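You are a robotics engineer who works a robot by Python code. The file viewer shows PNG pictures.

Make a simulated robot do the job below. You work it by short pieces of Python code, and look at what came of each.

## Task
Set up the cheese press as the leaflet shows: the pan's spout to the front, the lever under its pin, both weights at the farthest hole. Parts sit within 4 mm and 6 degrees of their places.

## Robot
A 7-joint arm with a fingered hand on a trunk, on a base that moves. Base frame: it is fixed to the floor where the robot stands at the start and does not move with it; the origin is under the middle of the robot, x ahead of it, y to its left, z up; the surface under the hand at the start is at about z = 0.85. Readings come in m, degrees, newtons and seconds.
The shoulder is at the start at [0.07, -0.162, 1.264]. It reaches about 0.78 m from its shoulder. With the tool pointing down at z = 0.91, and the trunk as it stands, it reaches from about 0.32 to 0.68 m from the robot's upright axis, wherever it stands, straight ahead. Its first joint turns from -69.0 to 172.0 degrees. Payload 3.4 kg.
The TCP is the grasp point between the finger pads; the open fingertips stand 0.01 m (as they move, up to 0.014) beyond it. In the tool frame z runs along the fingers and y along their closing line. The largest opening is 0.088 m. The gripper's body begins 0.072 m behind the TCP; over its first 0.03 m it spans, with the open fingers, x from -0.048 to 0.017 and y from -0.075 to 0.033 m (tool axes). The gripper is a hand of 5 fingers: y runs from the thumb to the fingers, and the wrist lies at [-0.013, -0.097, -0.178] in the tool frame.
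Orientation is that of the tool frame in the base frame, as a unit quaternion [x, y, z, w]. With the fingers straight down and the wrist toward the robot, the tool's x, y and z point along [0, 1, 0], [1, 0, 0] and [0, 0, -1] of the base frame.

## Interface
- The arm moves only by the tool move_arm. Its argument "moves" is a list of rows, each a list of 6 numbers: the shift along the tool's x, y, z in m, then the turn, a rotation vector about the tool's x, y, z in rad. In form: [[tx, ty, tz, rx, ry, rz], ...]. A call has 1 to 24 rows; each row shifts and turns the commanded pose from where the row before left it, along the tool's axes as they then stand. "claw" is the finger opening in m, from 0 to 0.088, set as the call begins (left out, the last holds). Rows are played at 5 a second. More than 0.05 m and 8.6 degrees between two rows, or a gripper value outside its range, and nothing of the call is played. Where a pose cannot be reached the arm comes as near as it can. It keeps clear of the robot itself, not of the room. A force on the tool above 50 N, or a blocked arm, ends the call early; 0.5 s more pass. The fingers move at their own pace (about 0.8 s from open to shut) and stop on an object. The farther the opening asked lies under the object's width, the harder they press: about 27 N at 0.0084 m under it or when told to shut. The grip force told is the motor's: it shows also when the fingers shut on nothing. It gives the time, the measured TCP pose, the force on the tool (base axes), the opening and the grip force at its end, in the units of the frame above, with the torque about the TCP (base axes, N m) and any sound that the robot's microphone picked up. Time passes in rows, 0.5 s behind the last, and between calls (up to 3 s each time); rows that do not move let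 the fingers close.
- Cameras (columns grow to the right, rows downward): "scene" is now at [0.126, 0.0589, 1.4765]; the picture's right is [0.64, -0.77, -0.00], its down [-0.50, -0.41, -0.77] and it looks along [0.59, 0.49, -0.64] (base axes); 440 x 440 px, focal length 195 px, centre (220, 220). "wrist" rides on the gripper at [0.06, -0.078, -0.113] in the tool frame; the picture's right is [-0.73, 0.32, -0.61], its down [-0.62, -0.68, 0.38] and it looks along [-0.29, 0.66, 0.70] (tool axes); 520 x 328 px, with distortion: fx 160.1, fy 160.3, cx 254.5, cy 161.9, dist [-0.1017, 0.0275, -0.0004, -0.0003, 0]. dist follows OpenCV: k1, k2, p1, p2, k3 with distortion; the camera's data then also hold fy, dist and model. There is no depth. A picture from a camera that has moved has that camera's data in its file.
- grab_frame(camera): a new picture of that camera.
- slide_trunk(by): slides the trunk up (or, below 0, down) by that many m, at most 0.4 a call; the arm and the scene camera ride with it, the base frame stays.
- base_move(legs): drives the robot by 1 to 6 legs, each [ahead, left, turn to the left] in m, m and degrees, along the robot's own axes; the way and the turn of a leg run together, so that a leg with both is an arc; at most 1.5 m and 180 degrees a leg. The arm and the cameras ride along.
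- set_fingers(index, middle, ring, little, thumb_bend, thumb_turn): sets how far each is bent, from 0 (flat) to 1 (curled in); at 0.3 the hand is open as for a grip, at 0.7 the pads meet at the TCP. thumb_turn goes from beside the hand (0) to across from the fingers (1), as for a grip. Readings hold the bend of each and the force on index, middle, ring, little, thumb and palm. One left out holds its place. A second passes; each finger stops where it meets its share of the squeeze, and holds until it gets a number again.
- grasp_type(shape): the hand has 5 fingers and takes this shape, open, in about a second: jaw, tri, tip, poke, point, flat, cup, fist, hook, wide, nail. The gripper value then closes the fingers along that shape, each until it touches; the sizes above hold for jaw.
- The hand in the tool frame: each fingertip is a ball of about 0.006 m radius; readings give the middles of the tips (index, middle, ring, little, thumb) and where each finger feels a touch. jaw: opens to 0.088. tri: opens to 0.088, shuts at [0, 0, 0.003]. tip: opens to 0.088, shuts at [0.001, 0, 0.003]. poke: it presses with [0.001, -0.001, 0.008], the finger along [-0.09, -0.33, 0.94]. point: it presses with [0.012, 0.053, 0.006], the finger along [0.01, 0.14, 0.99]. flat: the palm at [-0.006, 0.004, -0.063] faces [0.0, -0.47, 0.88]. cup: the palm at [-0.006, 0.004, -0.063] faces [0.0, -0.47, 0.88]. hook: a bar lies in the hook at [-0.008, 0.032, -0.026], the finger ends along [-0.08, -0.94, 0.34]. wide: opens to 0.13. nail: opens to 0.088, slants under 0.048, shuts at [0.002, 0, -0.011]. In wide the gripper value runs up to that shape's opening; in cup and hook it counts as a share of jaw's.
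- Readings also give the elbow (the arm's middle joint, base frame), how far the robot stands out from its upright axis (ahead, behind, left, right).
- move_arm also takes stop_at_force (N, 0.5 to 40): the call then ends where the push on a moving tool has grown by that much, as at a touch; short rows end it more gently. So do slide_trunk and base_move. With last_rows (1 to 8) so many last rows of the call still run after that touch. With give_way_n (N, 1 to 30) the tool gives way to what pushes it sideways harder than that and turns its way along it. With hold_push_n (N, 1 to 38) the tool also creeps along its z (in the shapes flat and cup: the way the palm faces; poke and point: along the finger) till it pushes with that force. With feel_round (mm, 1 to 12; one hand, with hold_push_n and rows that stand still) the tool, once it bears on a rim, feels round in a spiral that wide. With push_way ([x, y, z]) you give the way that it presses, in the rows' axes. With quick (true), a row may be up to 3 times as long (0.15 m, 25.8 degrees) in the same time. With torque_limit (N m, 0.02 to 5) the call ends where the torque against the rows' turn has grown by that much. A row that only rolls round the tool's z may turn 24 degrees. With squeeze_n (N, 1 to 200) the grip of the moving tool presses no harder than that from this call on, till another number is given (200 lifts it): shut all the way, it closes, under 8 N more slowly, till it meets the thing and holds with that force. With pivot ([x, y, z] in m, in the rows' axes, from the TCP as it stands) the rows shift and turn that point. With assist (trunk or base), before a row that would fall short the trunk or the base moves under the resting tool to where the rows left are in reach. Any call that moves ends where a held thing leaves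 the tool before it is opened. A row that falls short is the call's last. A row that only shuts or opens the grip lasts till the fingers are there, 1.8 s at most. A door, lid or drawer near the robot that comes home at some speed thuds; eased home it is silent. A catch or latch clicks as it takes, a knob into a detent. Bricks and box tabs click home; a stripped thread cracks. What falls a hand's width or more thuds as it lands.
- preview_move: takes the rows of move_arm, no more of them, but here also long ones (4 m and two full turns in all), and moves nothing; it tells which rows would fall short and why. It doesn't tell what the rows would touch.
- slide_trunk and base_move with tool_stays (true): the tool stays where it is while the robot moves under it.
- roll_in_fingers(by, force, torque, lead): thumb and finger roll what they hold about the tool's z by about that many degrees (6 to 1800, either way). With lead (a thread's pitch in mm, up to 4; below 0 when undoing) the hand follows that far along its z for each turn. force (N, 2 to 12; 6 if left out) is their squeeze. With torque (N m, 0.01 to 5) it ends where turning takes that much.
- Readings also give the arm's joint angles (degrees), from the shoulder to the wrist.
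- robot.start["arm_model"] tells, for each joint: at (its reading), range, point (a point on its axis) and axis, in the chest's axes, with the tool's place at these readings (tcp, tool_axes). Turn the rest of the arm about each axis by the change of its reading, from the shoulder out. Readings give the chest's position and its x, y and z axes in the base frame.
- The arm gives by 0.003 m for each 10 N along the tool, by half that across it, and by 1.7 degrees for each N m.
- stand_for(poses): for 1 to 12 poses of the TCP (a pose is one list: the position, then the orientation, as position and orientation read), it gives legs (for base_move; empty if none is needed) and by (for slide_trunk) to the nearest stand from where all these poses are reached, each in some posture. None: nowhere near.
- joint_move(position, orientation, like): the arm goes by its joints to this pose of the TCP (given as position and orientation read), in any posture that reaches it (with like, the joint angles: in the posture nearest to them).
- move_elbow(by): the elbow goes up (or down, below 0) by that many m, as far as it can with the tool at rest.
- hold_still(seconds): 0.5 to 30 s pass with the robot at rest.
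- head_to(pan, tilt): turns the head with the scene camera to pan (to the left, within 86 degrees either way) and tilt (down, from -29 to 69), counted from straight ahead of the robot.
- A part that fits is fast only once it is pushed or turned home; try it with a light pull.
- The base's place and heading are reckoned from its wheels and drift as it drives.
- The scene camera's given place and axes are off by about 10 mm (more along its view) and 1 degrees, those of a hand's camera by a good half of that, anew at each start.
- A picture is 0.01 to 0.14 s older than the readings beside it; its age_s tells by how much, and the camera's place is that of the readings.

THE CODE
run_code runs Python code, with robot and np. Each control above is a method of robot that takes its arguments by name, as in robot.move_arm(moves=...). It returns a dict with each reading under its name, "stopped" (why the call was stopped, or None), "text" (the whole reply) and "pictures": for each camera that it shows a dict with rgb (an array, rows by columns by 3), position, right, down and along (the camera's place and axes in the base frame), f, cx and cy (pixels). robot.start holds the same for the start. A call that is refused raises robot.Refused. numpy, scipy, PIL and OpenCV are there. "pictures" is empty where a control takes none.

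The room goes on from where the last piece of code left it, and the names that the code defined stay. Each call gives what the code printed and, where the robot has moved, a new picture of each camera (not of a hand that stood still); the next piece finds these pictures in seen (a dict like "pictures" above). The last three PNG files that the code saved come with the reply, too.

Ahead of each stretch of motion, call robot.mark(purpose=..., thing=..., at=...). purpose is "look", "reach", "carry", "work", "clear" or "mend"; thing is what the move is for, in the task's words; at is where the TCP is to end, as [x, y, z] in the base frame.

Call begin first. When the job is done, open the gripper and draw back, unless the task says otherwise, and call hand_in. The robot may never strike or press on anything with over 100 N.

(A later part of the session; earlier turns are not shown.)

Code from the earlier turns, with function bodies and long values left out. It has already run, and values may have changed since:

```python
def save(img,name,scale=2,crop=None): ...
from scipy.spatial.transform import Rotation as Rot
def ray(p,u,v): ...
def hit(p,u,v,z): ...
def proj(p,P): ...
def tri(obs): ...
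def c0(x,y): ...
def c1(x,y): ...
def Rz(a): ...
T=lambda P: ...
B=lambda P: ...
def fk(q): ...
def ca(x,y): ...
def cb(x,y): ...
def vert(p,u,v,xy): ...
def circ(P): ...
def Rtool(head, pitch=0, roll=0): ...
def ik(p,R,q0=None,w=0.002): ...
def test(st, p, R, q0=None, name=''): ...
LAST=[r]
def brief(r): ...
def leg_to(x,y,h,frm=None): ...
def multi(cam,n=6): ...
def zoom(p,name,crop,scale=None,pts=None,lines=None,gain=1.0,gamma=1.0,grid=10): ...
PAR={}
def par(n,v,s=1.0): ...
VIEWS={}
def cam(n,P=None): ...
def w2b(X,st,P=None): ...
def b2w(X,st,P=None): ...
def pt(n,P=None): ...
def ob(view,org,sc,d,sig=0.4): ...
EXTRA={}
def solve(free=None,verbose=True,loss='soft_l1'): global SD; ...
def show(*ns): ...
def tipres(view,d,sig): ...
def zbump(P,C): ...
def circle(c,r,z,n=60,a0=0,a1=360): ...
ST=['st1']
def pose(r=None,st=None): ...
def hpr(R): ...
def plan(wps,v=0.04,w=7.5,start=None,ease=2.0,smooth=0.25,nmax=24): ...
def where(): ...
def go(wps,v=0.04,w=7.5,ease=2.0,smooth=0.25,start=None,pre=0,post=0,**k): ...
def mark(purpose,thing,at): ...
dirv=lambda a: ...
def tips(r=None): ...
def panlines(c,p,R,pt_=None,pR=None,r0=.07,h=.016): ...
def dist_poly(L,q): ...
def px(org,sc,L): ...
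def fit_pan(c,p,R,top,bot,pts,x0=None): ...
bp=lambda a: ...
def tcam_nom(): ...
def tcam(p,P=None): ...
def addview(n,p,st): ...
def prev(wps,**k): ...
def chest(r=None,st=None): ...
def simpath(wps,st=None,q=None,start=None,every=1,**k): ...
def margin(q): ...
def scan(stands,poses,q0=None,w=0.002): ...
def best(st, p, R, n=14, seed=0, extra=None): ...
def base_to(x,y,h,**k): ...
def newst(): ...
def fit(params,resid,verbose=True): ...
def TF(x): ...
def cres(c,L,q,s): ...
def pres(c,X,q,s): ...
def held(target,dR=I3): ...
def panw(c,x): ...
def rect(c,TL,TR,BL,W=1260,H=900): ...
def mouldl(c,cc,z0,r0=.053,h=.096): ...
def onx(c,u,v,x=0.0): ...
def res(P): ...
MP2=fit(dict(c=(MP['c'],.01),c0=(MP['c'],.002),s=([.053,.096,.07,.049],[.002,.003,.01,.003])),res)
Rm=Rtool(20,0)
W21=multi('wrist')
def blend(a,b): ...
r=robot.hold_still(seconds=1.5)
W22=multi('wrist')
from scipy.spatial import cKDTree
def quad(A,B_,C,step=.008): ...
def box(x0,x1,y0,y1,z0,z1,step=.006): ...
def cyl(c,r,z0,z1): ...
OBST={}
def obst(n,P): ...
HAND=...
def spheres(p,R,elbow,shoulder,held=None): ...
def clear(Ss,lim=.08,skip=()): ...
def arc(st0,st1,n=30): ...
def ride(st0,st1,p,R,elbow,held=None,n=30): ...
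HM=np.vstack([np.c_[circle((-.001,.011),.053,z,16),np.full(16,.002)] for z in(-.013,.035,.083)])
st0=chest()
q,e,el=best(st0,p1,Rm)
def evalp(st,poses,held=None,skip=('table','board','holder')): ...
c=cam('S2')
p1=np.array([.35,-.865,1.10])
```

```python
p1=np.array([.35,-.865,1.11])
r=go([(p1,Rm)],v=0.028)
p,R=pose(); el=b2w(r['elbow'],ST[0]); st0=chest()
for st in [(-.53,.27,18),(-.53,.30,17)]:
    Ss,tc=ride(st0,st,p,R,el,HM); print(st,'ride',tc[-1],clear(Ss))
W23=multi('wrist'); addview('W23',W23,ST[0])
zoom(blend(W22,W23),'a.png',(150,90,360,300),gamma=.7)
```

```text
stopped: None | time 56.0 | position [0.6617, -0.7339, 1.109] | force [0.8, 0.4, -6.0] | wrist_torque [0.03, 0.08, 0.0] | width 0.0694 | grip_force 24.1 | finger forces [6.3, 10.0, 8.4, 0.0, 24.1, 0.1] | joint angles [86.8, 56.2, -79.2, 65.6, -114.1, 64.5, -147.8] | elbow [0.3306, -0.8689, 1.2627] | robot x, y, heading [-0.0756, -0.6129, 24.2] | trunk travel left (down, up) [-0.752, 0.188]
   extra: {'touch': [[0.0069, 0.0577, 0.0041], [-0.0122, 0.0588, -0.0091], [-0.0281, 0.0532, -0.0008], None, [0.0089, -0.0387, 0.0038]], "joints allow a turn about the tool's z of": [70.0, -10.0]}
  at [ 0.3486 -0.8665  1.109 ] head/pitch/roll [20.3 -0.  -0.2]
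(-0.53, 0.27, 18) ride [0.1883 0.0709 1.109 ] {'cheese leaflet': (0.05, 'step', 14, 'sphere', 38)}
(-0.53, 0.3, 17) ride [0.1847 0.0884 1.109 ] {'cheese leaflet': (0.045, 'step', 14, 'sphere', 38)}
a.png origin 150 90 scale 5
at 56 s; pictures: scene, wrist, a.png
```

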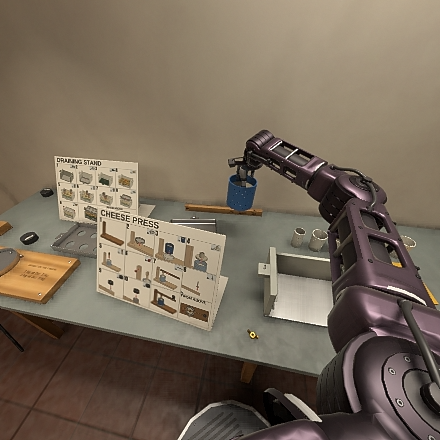

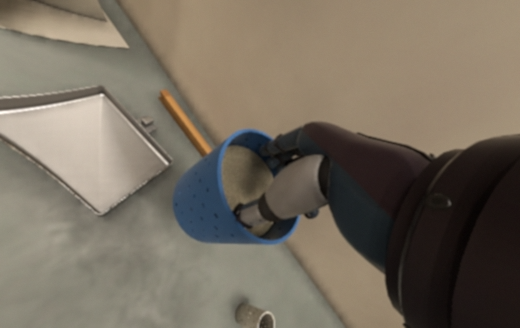

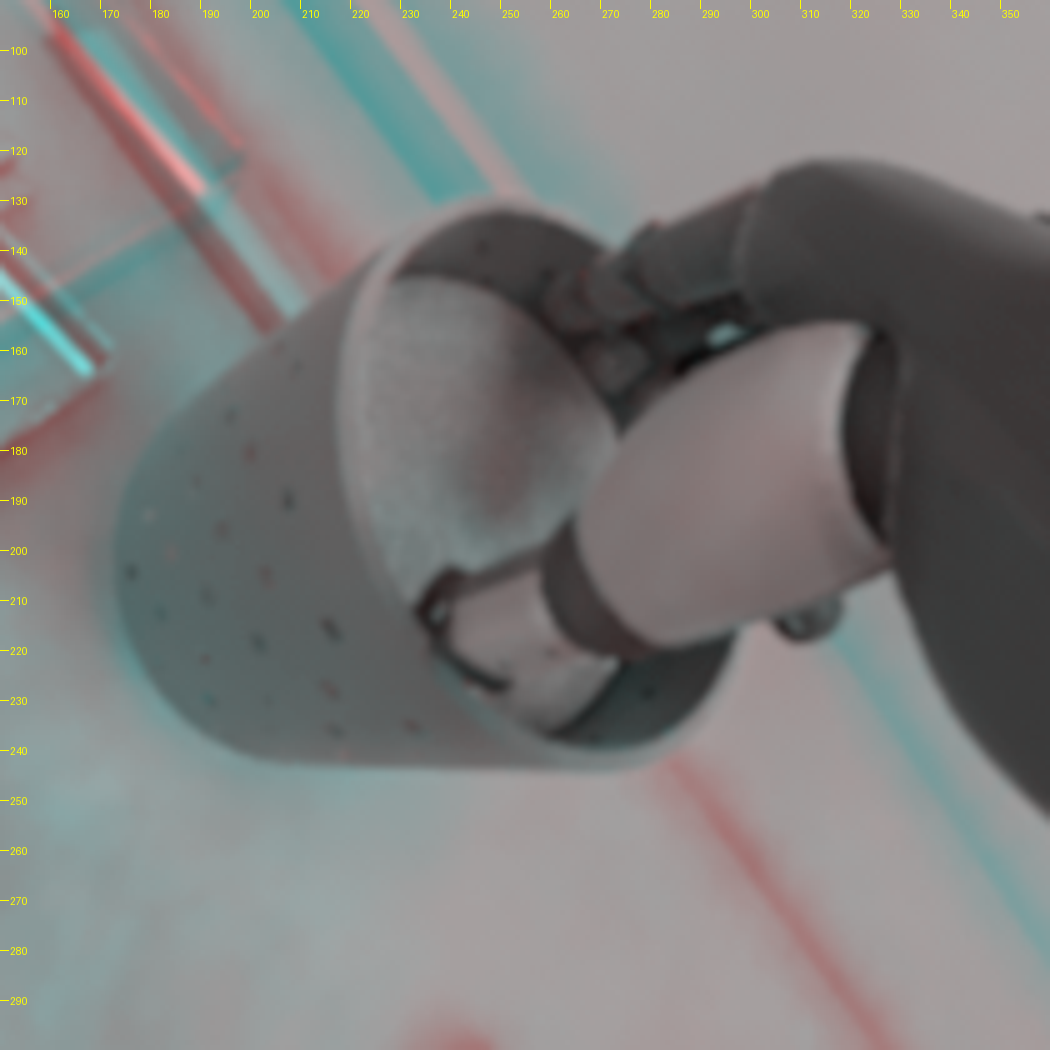

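```python
S23=multi('scene'); addview('S23',S23,ST[0])
r=base_to(-.525,.265,18.5)
S24=multi('scene'); W24=multi('wrist'); addview('S24',S24,ST[0]); addview('W24',W24,ST[0])
print(chest())
zoom(cam('S24'),'a.png',(100,150,340,330))
zoom(cam('W24'),'b.png',(0,0,260,328))
```

```text
leg [  0.485   1.133 -21.67 ]
stopped: None | time 62.6 | position [0.7467, 0.2116, 1.1095] | force [0.1, 1.3, -5.6] | wrist_torque [0.01, 0.04, -0.01] | width 0.0695 | grip_force 23.7 | finger forces [6.2, 9.7, 8.4, 0.1, 24.0, 0.0] | joint angles [86.8, 56.1, -79.1, 65.4, -114.0, 64.6, -147.4] | elbow [0.3899, 0.2111, 1.2608] | robot x, y, heading [0.1092, 0.6058, 2.1] | trunk travel left (down, up) [-0.754, 0.186]
   extra: {'touch': [[0.0072, 0.0595, 0.0035], [-0.0118, 0.0582, -0.0091], [-0.0281, 0.0536, -0.0011], None, [0.0093, -0.0379, 0.0041]]}
  at [0.1702 0.0659 1.1095] head/pitch/roll [-2.7 -0.2  0.3]
(np.float64(-0.546192222089331), np.float64(0.2669548284182516), np.float64(18.069639990443957), np.float64(1.2665))
a.png origin 100 150 scale 5
b.png origin 0 0 scale 3
at 63 s; pictures: scene, wrist, a.png, b.png
```

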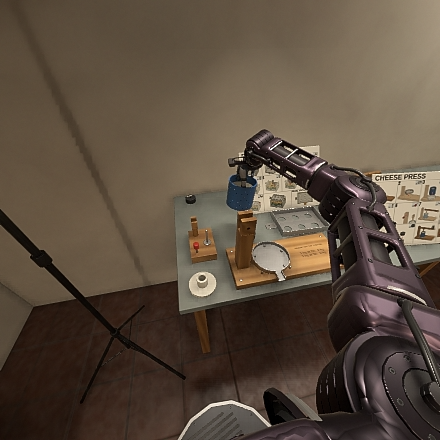

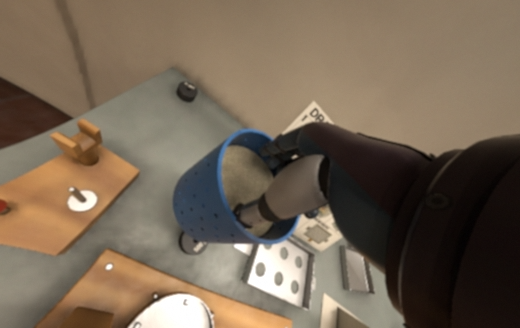

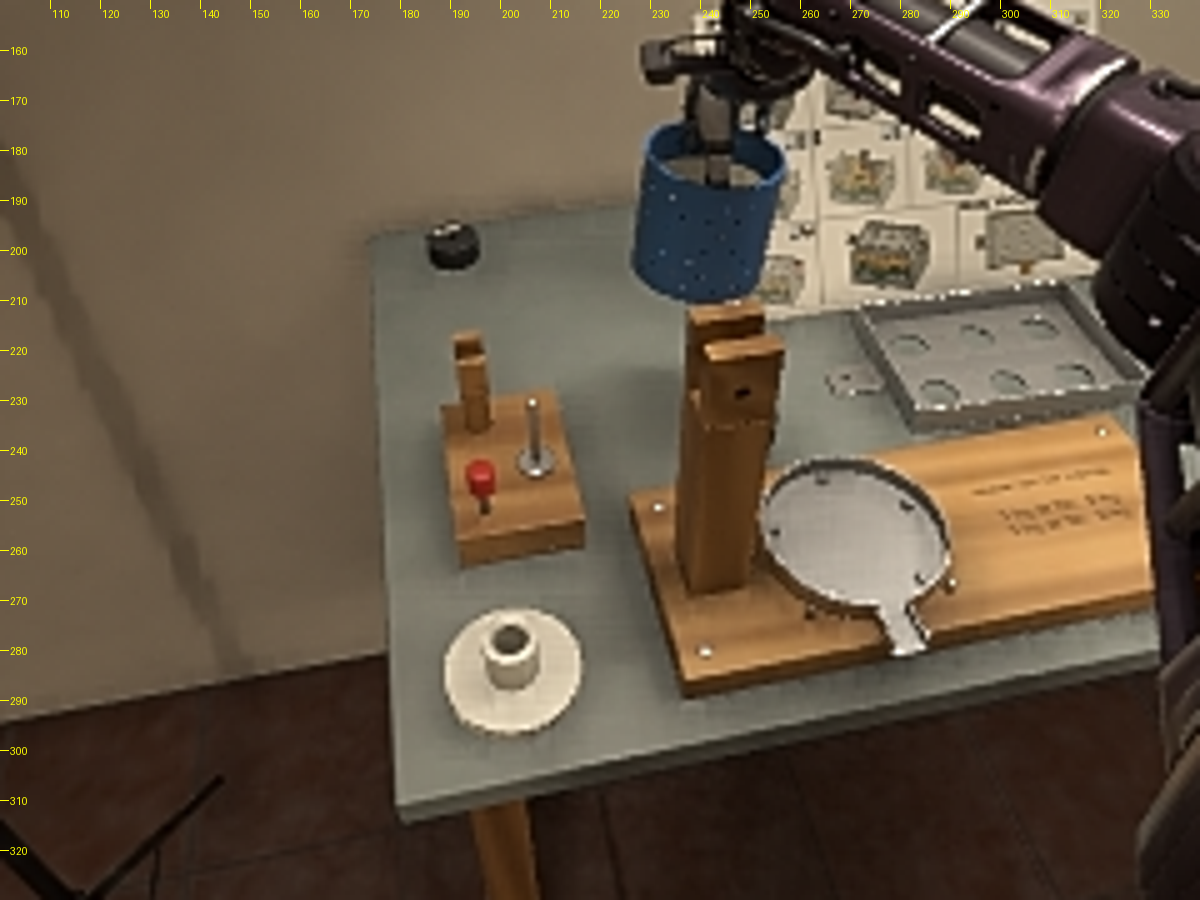

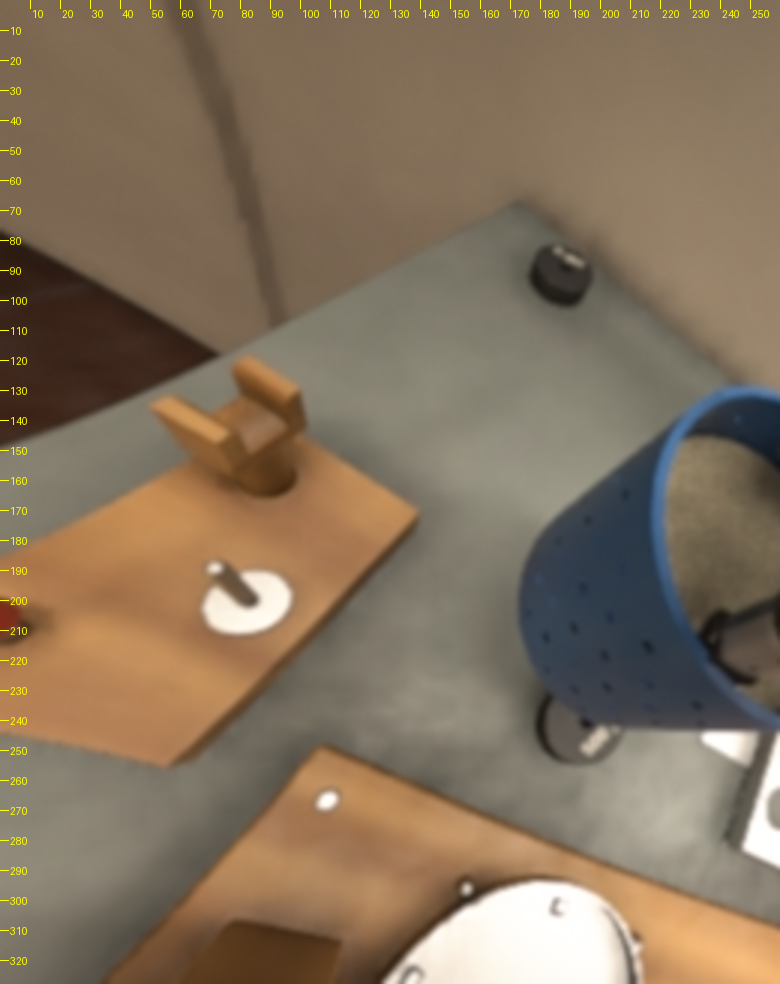

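```python
ob('S24',(100,150),5,dict(scrFL=(706,652),scrBL=(658,507),scrBR=(1102,432),brdFL=(683,684),brdBL=(628,495),brbFL=(686,699),hole=(743,392),pbFL=(690,593),pbFR=(746,587),ptFL=(706,361),ptFR=(785,348),ptBL=(688,307),hFL=(457,542),hFR=(585,519),hBR=(554,390),hBL=(440,405),peg=(532,403),pin=(480,469),tabFL=(397,806),tabBL=(369,238,.8),w2=(453,234,.7),studFL=(811,612,.6),studFR=(951,585),th1=(938,393,.6),th3=(1007,382,.6),ear1=(845,379,.6)),0.45)
ob('W24',(0,0),3,dict(scrBL=(327,800),brdBL=(319,744),hBR=(419,511),hFR=(169,768),peg=(214,568),fkBR=(304,388),tabBL=(518,200,1),w2=(566,264,1),pbBL=(233,919),pbBR=(342,940),studBL=(465,890),w1=(587,722,1)),0.7)
# the pan's bumps, now fixed on the board
ob('W12',(0,60),4,dict(q1=(572,382),q2=(656,457),q3=(600,560,1),q4=(459,545),q5=(443,422)),0.6)
ob('S12',(175,210),15,dict(q1=(322,432),q2=(569,374),q3=(723,547),q5=(295,658),studFL=(203,660),studFR=(613,800)),0.4)
ob('S13',(0,220),5,dict(q1=(269,549),q2=(373,434),q3=(479,445),q5=(318,637)),0.45)
ob('S24',(100,150),5,dict(q1=(776,531),q2=(822,478),q3=(906,505),q4=(920,578)),0.5)
ob('W24',(0,0),3,dict(q2=(558,906),q1=(411,975,1)),0.7)
EXTRA['zq']=lambda P,C:[(P['p_q%d'%i][2]-P['zb'][0]-.0055)/.001 for i in range(1,6)]
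solve(); show(ST[0],'cs','cw','zb','zt','w2','peg','pin','fkBR')
PC,rb,e=circ([pt('q%d'%i) for i in range(1,6)]); print('pan centre',PC,rb,e,[np.degrees(np.arctan2(*(pt('q%d'%i)[:2]-PC)[::-1])).round(1) for i in range(1,6)])
zoom(cam('S24'),'a.png',(215,165,270,218))
zoom(W24,'b.png',(160,115,320,255),gamma=.7)
```

```text
cost 120.57116349447213 n 1104
S0 rms 0.30 []
S1 rms 0.19 []
S2 rms 0.32 [('ptFR', [-0.6, 1.0])]
W0 rms 0.26 []
W2 rms 0.44 []
W3 rms 0.15 []
S9 rms 0.27 []
W9 rms 0.37 []
W10 rms 0.39 []
S10 rms 0.18 []
W12 rms 0.39 []
S13 rms 0.26 []
S14 rms 0.44 []
W14 rms 0.29 []
S24 rms 0.35 [('pbFL', [-0.3, 1.3])]
W24 rms 0.41 []
S12 rms 0.12 []
st4 [ 0.5589  0.1875 -0.2825] +- [0.001  0.001  0.0029]
cs [-0.0057  0.0027 -0.0147  0.0125 -0.0067  0.0005] +- [0.001  0.0013 0.0012 0.0016 0.0015 0.0015]
cw [ 0.0009  0.0013  0.0025 -0.0015 -0.0023  0.0002] +- [0.0006 0.0006 0.0008 0.002  0.0018 0.0016]
zb [0.8787] +- [0.0009]
zt [0.8518] +- [0.001]
p_w2 [0.4811 0.2619 0.8748] +- [0.0028 0.0018 0.0014]
p_peg [0.1251 0.2236 0.9547] +- [0.0007 0.0009 0.0019]
p_pin [0.0847 0.2702 0.9324] +- [0.0009 0.0011 0.0019]
p_fkBR [0.1994 0.2534 0.9718] +- [0.0014 0.0017 0.0022]
pan centre [0.0021 0.0005] 0.057186624228622 [ 0.0001 -0.0003  0.0003 -0.0002  0.    ] [np.float64(73.2), np.float64(1.1), np.float64(-71.3), np.float64(-142.1), np.float64(145.7)]
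a.png origin 215 165 scale 20
b.png origin 160 115 scale 7
at 63 s; pictures: a.png, b.png
```

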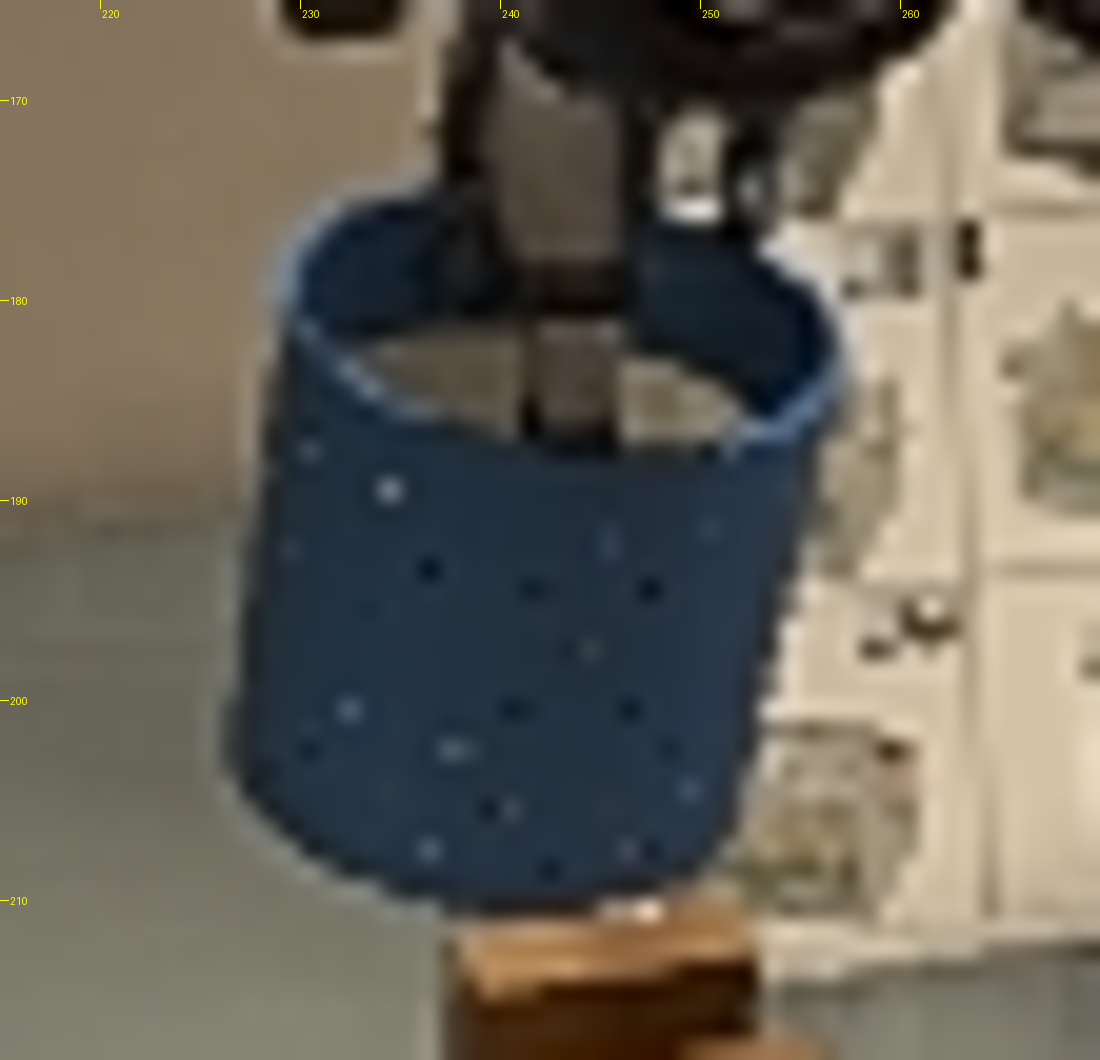

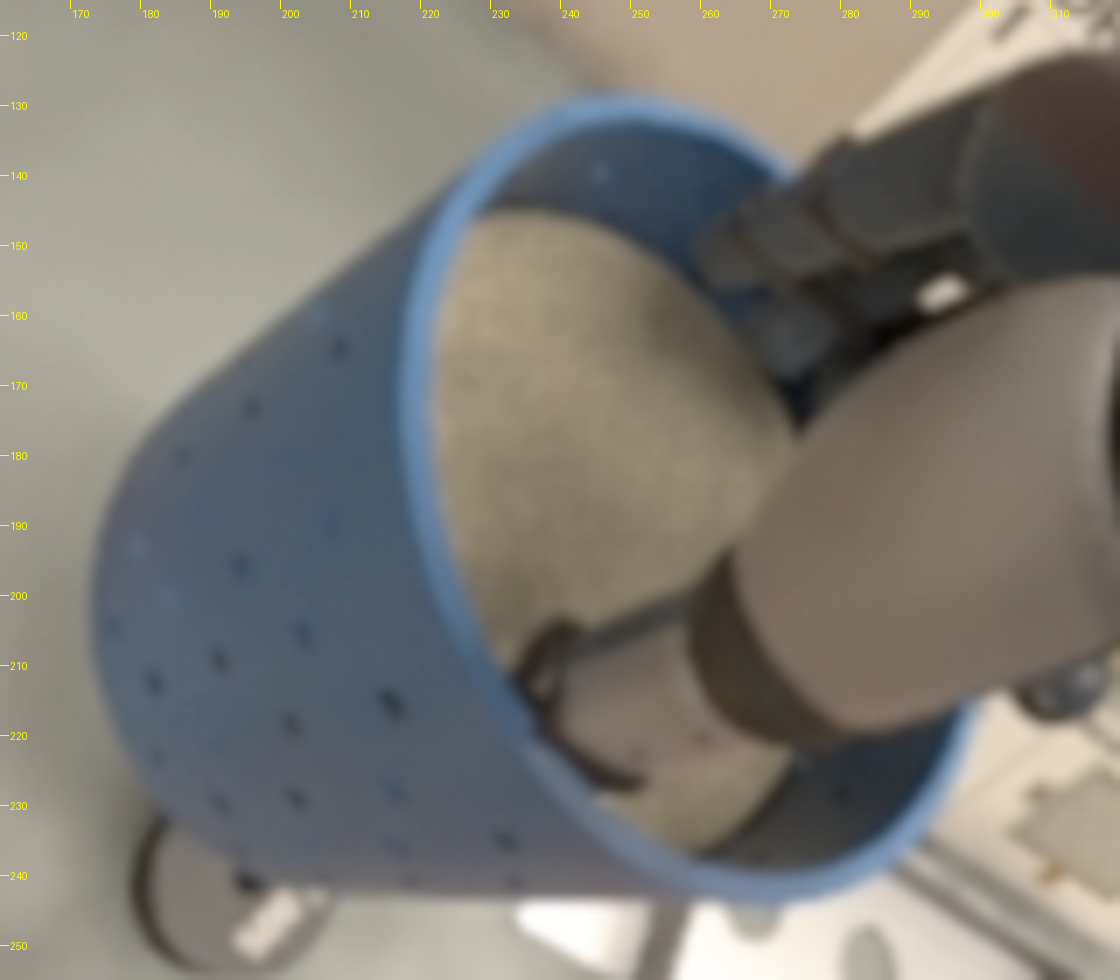

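```python
cS,cW=cam('S24'),cam('W24'); p,R=pose(); a,b=(215,165),(160,115)
def res(P):
    F=TF([*P['x'],0,*P['t']]); r0,h,hc,ri=P['s']; C=lambda r,z:F(circle((0,0),r,z,120))
    return [cres(cW,C(r0,h),px(b,7,[(397,400),(408,280),(450,190),(520,120),(610,93),(700,110),(780,163),(420,570),(975,740),(935,820),(860,882),(770,903)]),.6),
            cres(cW,C(ri,h),px(b,7,[(433,400),(445,290),(490,195),(560,135),(640,122),(455,560),(500,665),(690,858),(770,872),(860,855),(925,790)]),.6),
            cres(cW,C(r0,0),px(b,7,[(90,600),(100,690),(135,785),(110,500),(220,870)]),.7),
            cres(cW,C(ri,hc),px(b,7,[(520,211),(600,227),(680,280),(750,360),(770,800)]),.7),
            cres(cS,C(r0,h),px(a,20,[(272,285),(320,215),(400,187),(810,285),(848,355),(800,432)]),.5),
            cres(cS,C(r0,0),px(a,20,[(228,770),(300,853),(400,898),(500,915),(620,908),(710,862)]),.5)]
MH=fit(dict(x=(p+R@[0,.011,.083],.01),t=([0,0],8),s=(MP2['s'],.0006)),res)
F=TF([*MH['x'],0,*MH['t']]); m_t=R.T@(MH['x']-p); m_a=R.T@(F([0,0,1])[0]-MH['x']); print('in tool',m_t,m_a)
def align(R,a_tool,a_w):
    v=R@a_tool; v=v/np.linalg.norm(v); ax=np.cross(v,a_w); s=np.linalg.norm(ax)
    return Rot.from_rotvec(ax/s*np.arctan2(s,v@a_w)).as_matrix()@R if s>1e-9 else R
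Rpm=align(Rtool(12),m_a,np.array([0,0,1.])); zb=PAR['zb'][0]; zf=zb+.003
def mpose(bottom,Rr=Rpm): return (np.array(bottom)-Rr@m_t,Rr)
print(mpose((*PC,zf))[0],hpr(Rpm))
w=[((.13,-.03,1.085),Rtool(5)),mpose((.035,-.03,.955)),mpose((PC[0],PC[1]-.002,.912))]
def check(wps,held=None,lim=.06,skip=(),show=False,start=None,st=None,q=None,**k):
    _,ps=plan(wps,start=start,**k); st=chest() if st is None else st; q=LAST[0]['joint angles'] if q is None else q; Rc=Rz(st[2]); o=np.array([st[0],st[1],st[3]]); Ss=[]
    for pp,RR in ps:
        q,e,ea,pts=ik(Rc.T@(pp-o),Rc.T@RR,q,w=0.02); Ss.append(spheres(pp,RR,Rc@pts[3]+o,Rc@pts[1]+o,held))
        if show: print(np.round(q),round(e,4),(Rc@pts[3]+o).round(2))
    print('clear',clear(Ss,lim,skip),'end q',np.round(q),'elbow',(Rc@pts[3]+o).round(2)); return q
prev(w,v=.03); check(w,HM,v=.03)
```

```text
x [0.1828 0.0787 1.0248] +- [0.0006 0.0005 0.0008]
  t [5.0884 1.6156] +- [0.2716 0.298 ]
  s [0.0528 0.0966 0.067  0.0489] +- [0.0004 0.0005 0.0005 0.0004]
  res [[-0.2, 0.4, -0.3, 0.1, 0.7, 1.0, -0.3, 0.8, 0.7, 0.0, -1.5, -1.8], [-0.7, -0.6, -0.6, 0.1, 0.1, 0.3, 0.2, 1.0, -0.1, 0.7, 0.0], [-0.5, -0.4, 0.9, -0.5, 0.8], [0.3, 0.4, -0.3, -0.5, 0.6], [0.0, 0.4, 0.4, -0.3, -0.0, 1.1], [0.3, 0.8, 0.9, 0.7, 0.7, -0.1]]
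in tool [0.0032 0.0093 0.0847] [-0.0823  0.0282 -0.9962]
[-0.0101  0.0018  0.9661] [12.1  1.6 -4.7]
12 rows: every row is in reach
clear {'post': (0.034, 'step', 11, 'sphere', 28), 'board': (0.029, 'step', 11, 'sphere', 73), 'table': (0.056, 'step', 11, 'sphere', 73)} end q [  74.   93.  -94.  112. -128.   40. -137.] elbow [-0.32 -0.15  1.26]
at 63 s; pictures: scene, wrist
```

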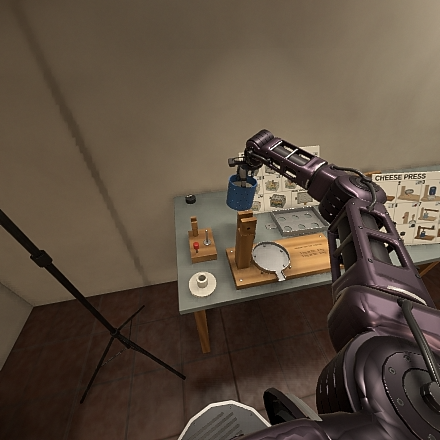

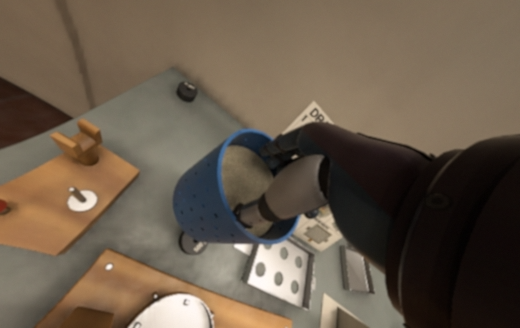

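```python
w=[((.13,-.03,1.085),Rtool(5,0,-2)),mpose((.03,-.025,.95)),mpose((PC[0],PC[1]-.001,.90))]
r=go(w,v=.03)
S25=multi('scene'); W25=multi('wrist'); addview('S25',S25,ST[0]); addview('W25',W25,ST[0])
p,R=pose(); mb=p+R@m_t; print('mould bottom',mb,R@m_a)
lm=[pt(n) for n in('q1','q2','q3','q4','q5','studFL','studFR','scrFL','scrBL','pbFR','pbFL','pbBR','brdFL')]
zoom(cam('S25'),'a.png',(225,205,315,295),lines=mouldl(cam('S25'),mb,mb[2]),pts=proj(cam('S25'),lm))
zoom(cam('W25'),'b.png',(60,70,300,300),lines=mouldl(cam('W25'),mb,mb[2]),pts=proj(cam('W25'),lm))
```

```text
stopped: None | time 66.1 | position [0.55, 0.1896, 0.9834] | force [-1.1, 0.3, -6.5] | wrist_torque [0.04, 0.04, -0.02] | width 0.0698 | grip_force 24.1 | finger forces [6.5, 9.8, 8.4, 0.1, 23.7, 0.0] | joint angles [64.3, 92.0, -87.4, 110.6, -130.3, 38.4, -134.8] | elbow [0.2139, 0.1352, 1.2614] | robot x, y, heading [0.1092, 0.6058, 2.1] | trunk travel left (down, up) [-0.754, 0.186]
   extra: {'touch': [[0.0058, 0.0589, 0.0037], [-0.0118, 0.0589, -0.009], [-0.0283, 0.0529, -0.0011], None, [0.0092, -0.0381, 0.0034]], "joints allow a turn about the tool's z of": [50.0, -10.0]}
  at [-0.0092 -0.0005  0.9834] head/pitch/roll [12.   1.7 -4.6]
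mould bottom [ 0.0032 -0.0015  0.8991] [-0.0009 -0.0031  1.    ]
a.png origin 225 205 scale 12
b.png origin 60 70 scale 4
at 66 s; pictures: scene, wrist, a.png, b.png
```

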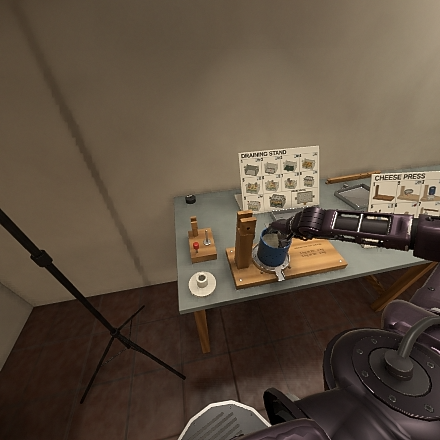

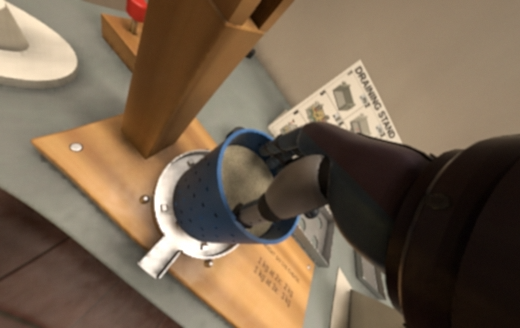

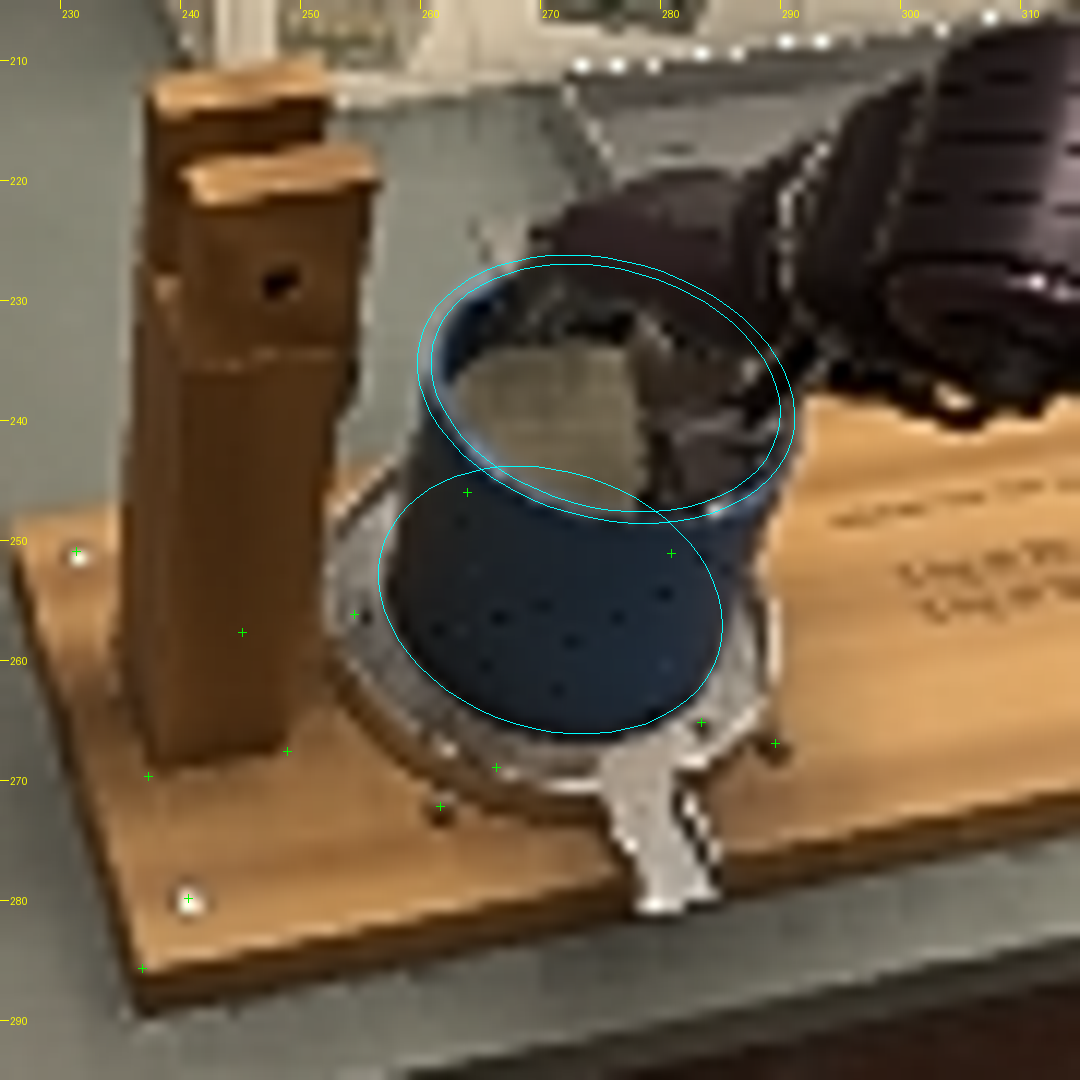

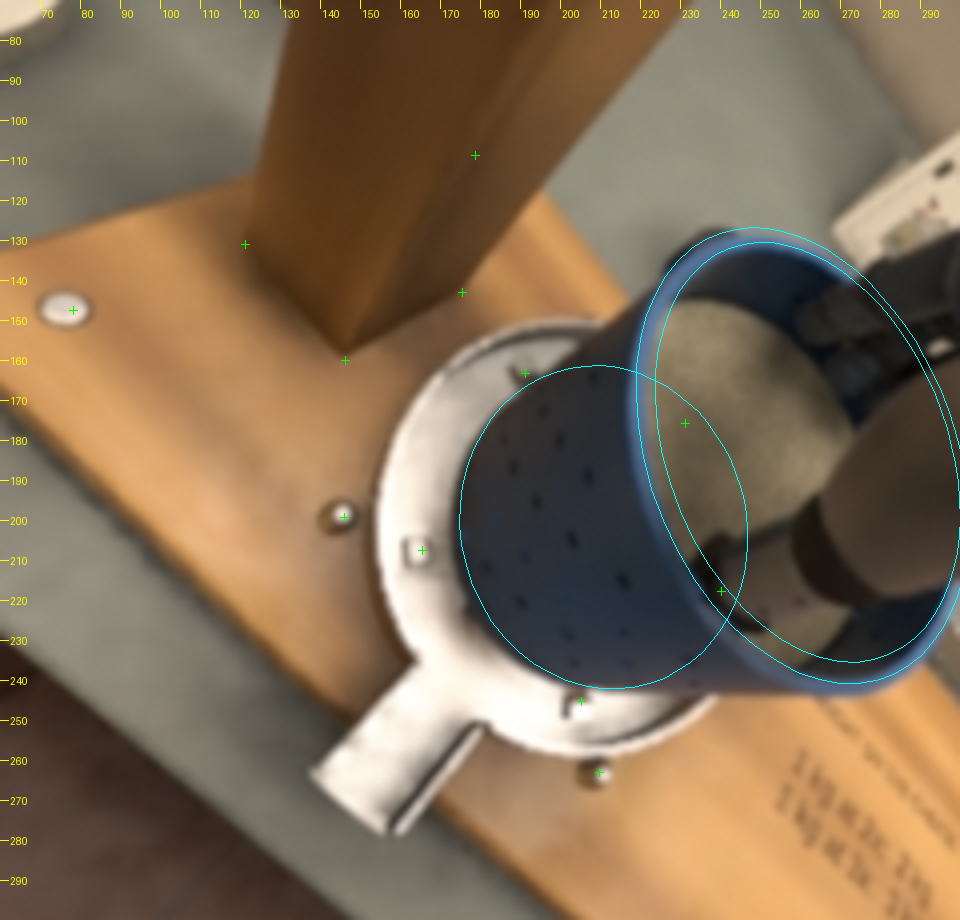

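```python
ob('W25',(60,70),4,dict(scrFL=(64,309),studFL=(338,517),studFR=(595,773),q5=(417,551),q4=(578,706,1),q1=(522,374,1),pbFR=(343,357,1),pbFL=(243,238,1),dlBL=(831,227,1)),0.6)
ob('S25',(225,205),12,dict(scrFL=(189,901),scrBL=(79,556),hole=(281,284),ptFR=(382,183),studFL=(441,812),studFR=(778,748)),0.4)
solve(free=['cs','cw',ST[0],'v_W25','v_S25','v_W24','v_S24','p_q1','p_q4','p_q5'],verbose=False)
def toolpose(v):
    c=cam(v); t=tcam(VIEWS[v][0]); Rc=np.c_[c['right'],c['down'],c['along']]; Rt=np.c_[t['right'],t['down'],t['along']]
    R=Rc@Rt.T; return c['position']-R@t['position'],R
PC,rb,e=circ([pt('q%d'%i) for i in range(1,6)]); print('pan centre',PC)
cS,cW=cam('S24'),cam('W24'); MH=fit(dict(x=(MH['x'],.01),t=(MH['t'],8),s=(MP2['s'],.0006)),res,verbose=False)
p4,R4=toolpose('W24'); F=TF([*MH['x'],0,*MH['t']]); m_t=R4.T@(MH['x']-p4); m_a=R4.T@(F([0,0,1])[0]-MH['x'])
p5,R5=toolpose('W25'); mb=p5+R5@m_t; print('tool',p5,pose()[0],'mould bottom',mb,R5@m_a)
zoom(cam('W25'),'b.png',(130,110,310,290),lines=mouldl(cam('W25'),mb,mb[2]),pts=proj(cam('W25'),lm))
```

```text
pan centre [0.0019 0.0004]
tool [-0.0103 -0.0015  0.9833] [-0.0084 -0.0008  0.9834] mould bottom [ 0.0005 -0.0024  0.8984] [-0.0008 -0.0032  1.    ]
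b.png origin 130 110 scale 6
at 66 s; pictures: b.png
```

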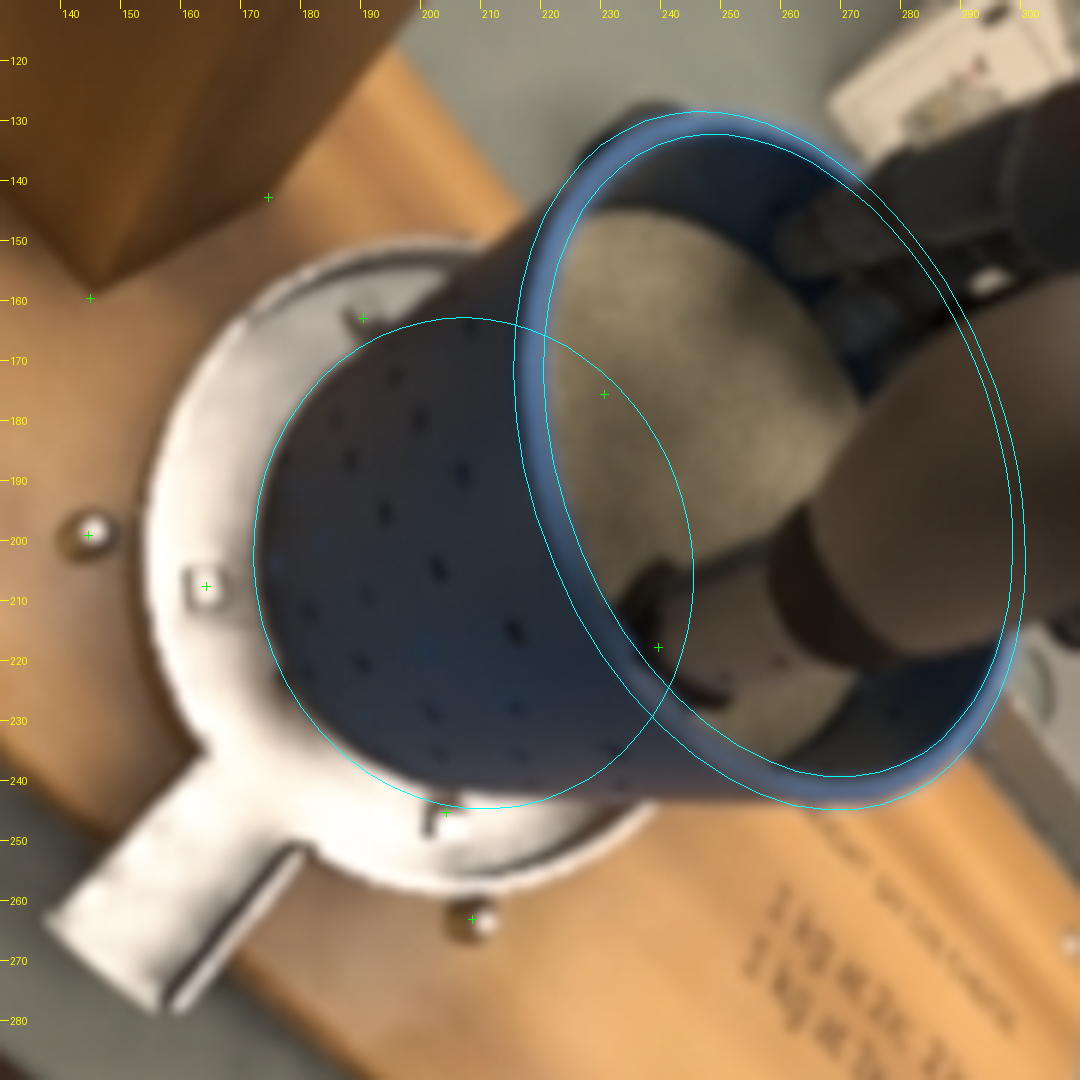

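```python
p,R=pose()
r=go([(p+[.001,.0027,-.008],None),(p+[.001,.0027,-.022],None)],v=.005,ease=1,smooth=.05,stop_at_force=8)
S26=multi('scene'); W26=multi('wrist'); addview('S26',S26,ST[0]); addview('W26',W26,ST[0])
p,R=pose(); print('mould bottom',p+R@m_t,'floor',zf)
zoom(cam('W26'),'b.png',(130,110,310,290),lines=mouldl(cam('W26'),PC,zf),pts=proj(cam('W26'),lm))
```

```text
stopped: stopped in row 6: the force on the tool changed by as much as was asked; the commanded pose now lies on the row's line, as far along as the tool got | time 67.8 | position [0.5533, 0.1905, 0.9714] | force [-0.1, -0.3, -6.4] | wrist_torque [0.05, 0.05, -0.04] | width 0.07 | grip_force 27.1 | finger forces [6.9, 12.2, 7.7, 0.0, 26.4, 0.0] | joint angles [62.9, 90.4, -88.0, 109.3, -133.0, 37.1, -132.4] | elbow [0.218, 0.138, 1.2559] | robot x, y, heading [0.1092, 0.6058, 2.1] | trunk travel left (down, up) [-0.754, 0.186]
   extra: {'touch': [[0.0119, 0.0581, 0.0045], [-0.007, 0.0603, -0.0088], [-0.024, 0.055, -0.0004], None, [0.0063, -0.0381, -0.0142]], "joints allow a turn about the tool's z of": [50.0, -10.0], 'stopped in row 6': "the force on the tool changed by as much as was asked; the commanded pose now lies on the row's line, as far along as the tool got"}
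  at [-0.0055  0.001   0.9714] head/pitch/roll [12.1  1.8 -4.5]
mould bottom [0.0052 0.0002 0.8866] floor 0.881711891571506
b.png origin 130 110 scale 6
at 68 s; pictures: scene, wrist, b.png
```

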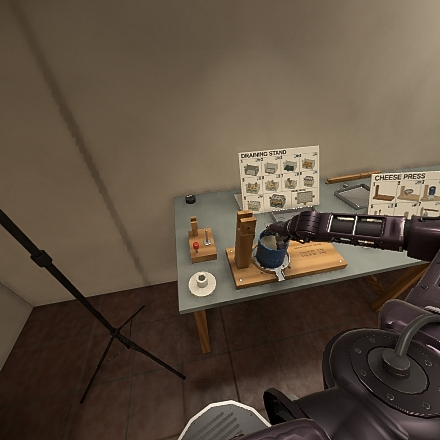

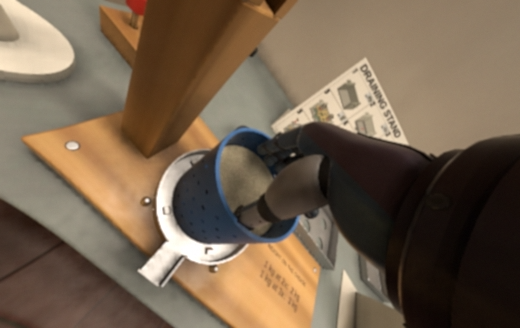

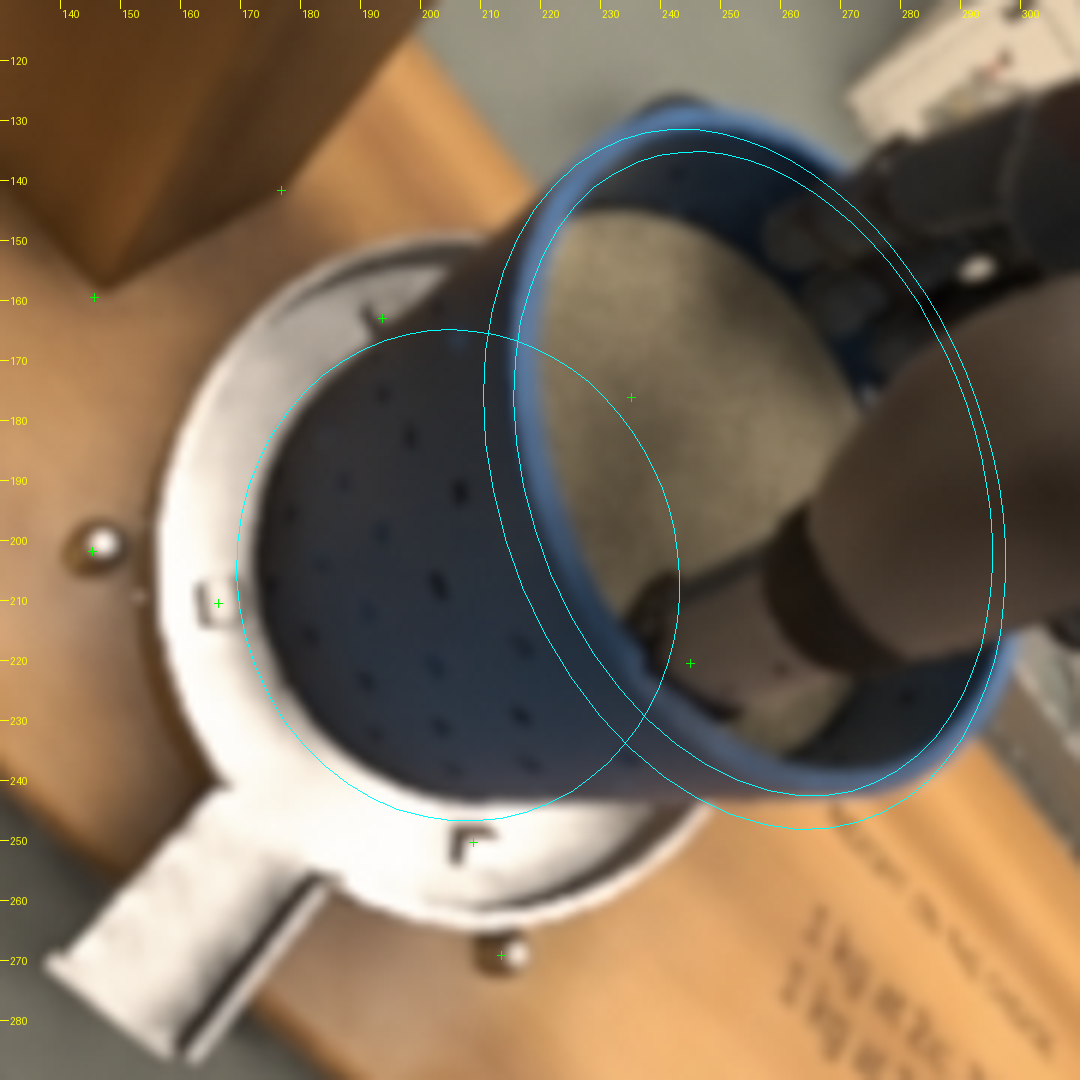

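```python
zoom(cam('W26'),'a.png',(130,110,310,290))
zoom(cam('S26'),'b.png',(245,215,305,290))
zoom(cam('W26'),'c.png',(10,100,160,230))
```

```text
a.png origin 130 110 scale 6
b.png origin 245 215 scale 14
c.png origin 10 100 scale 8
at 68 s; pictures: a.png, b.png, c.png
```

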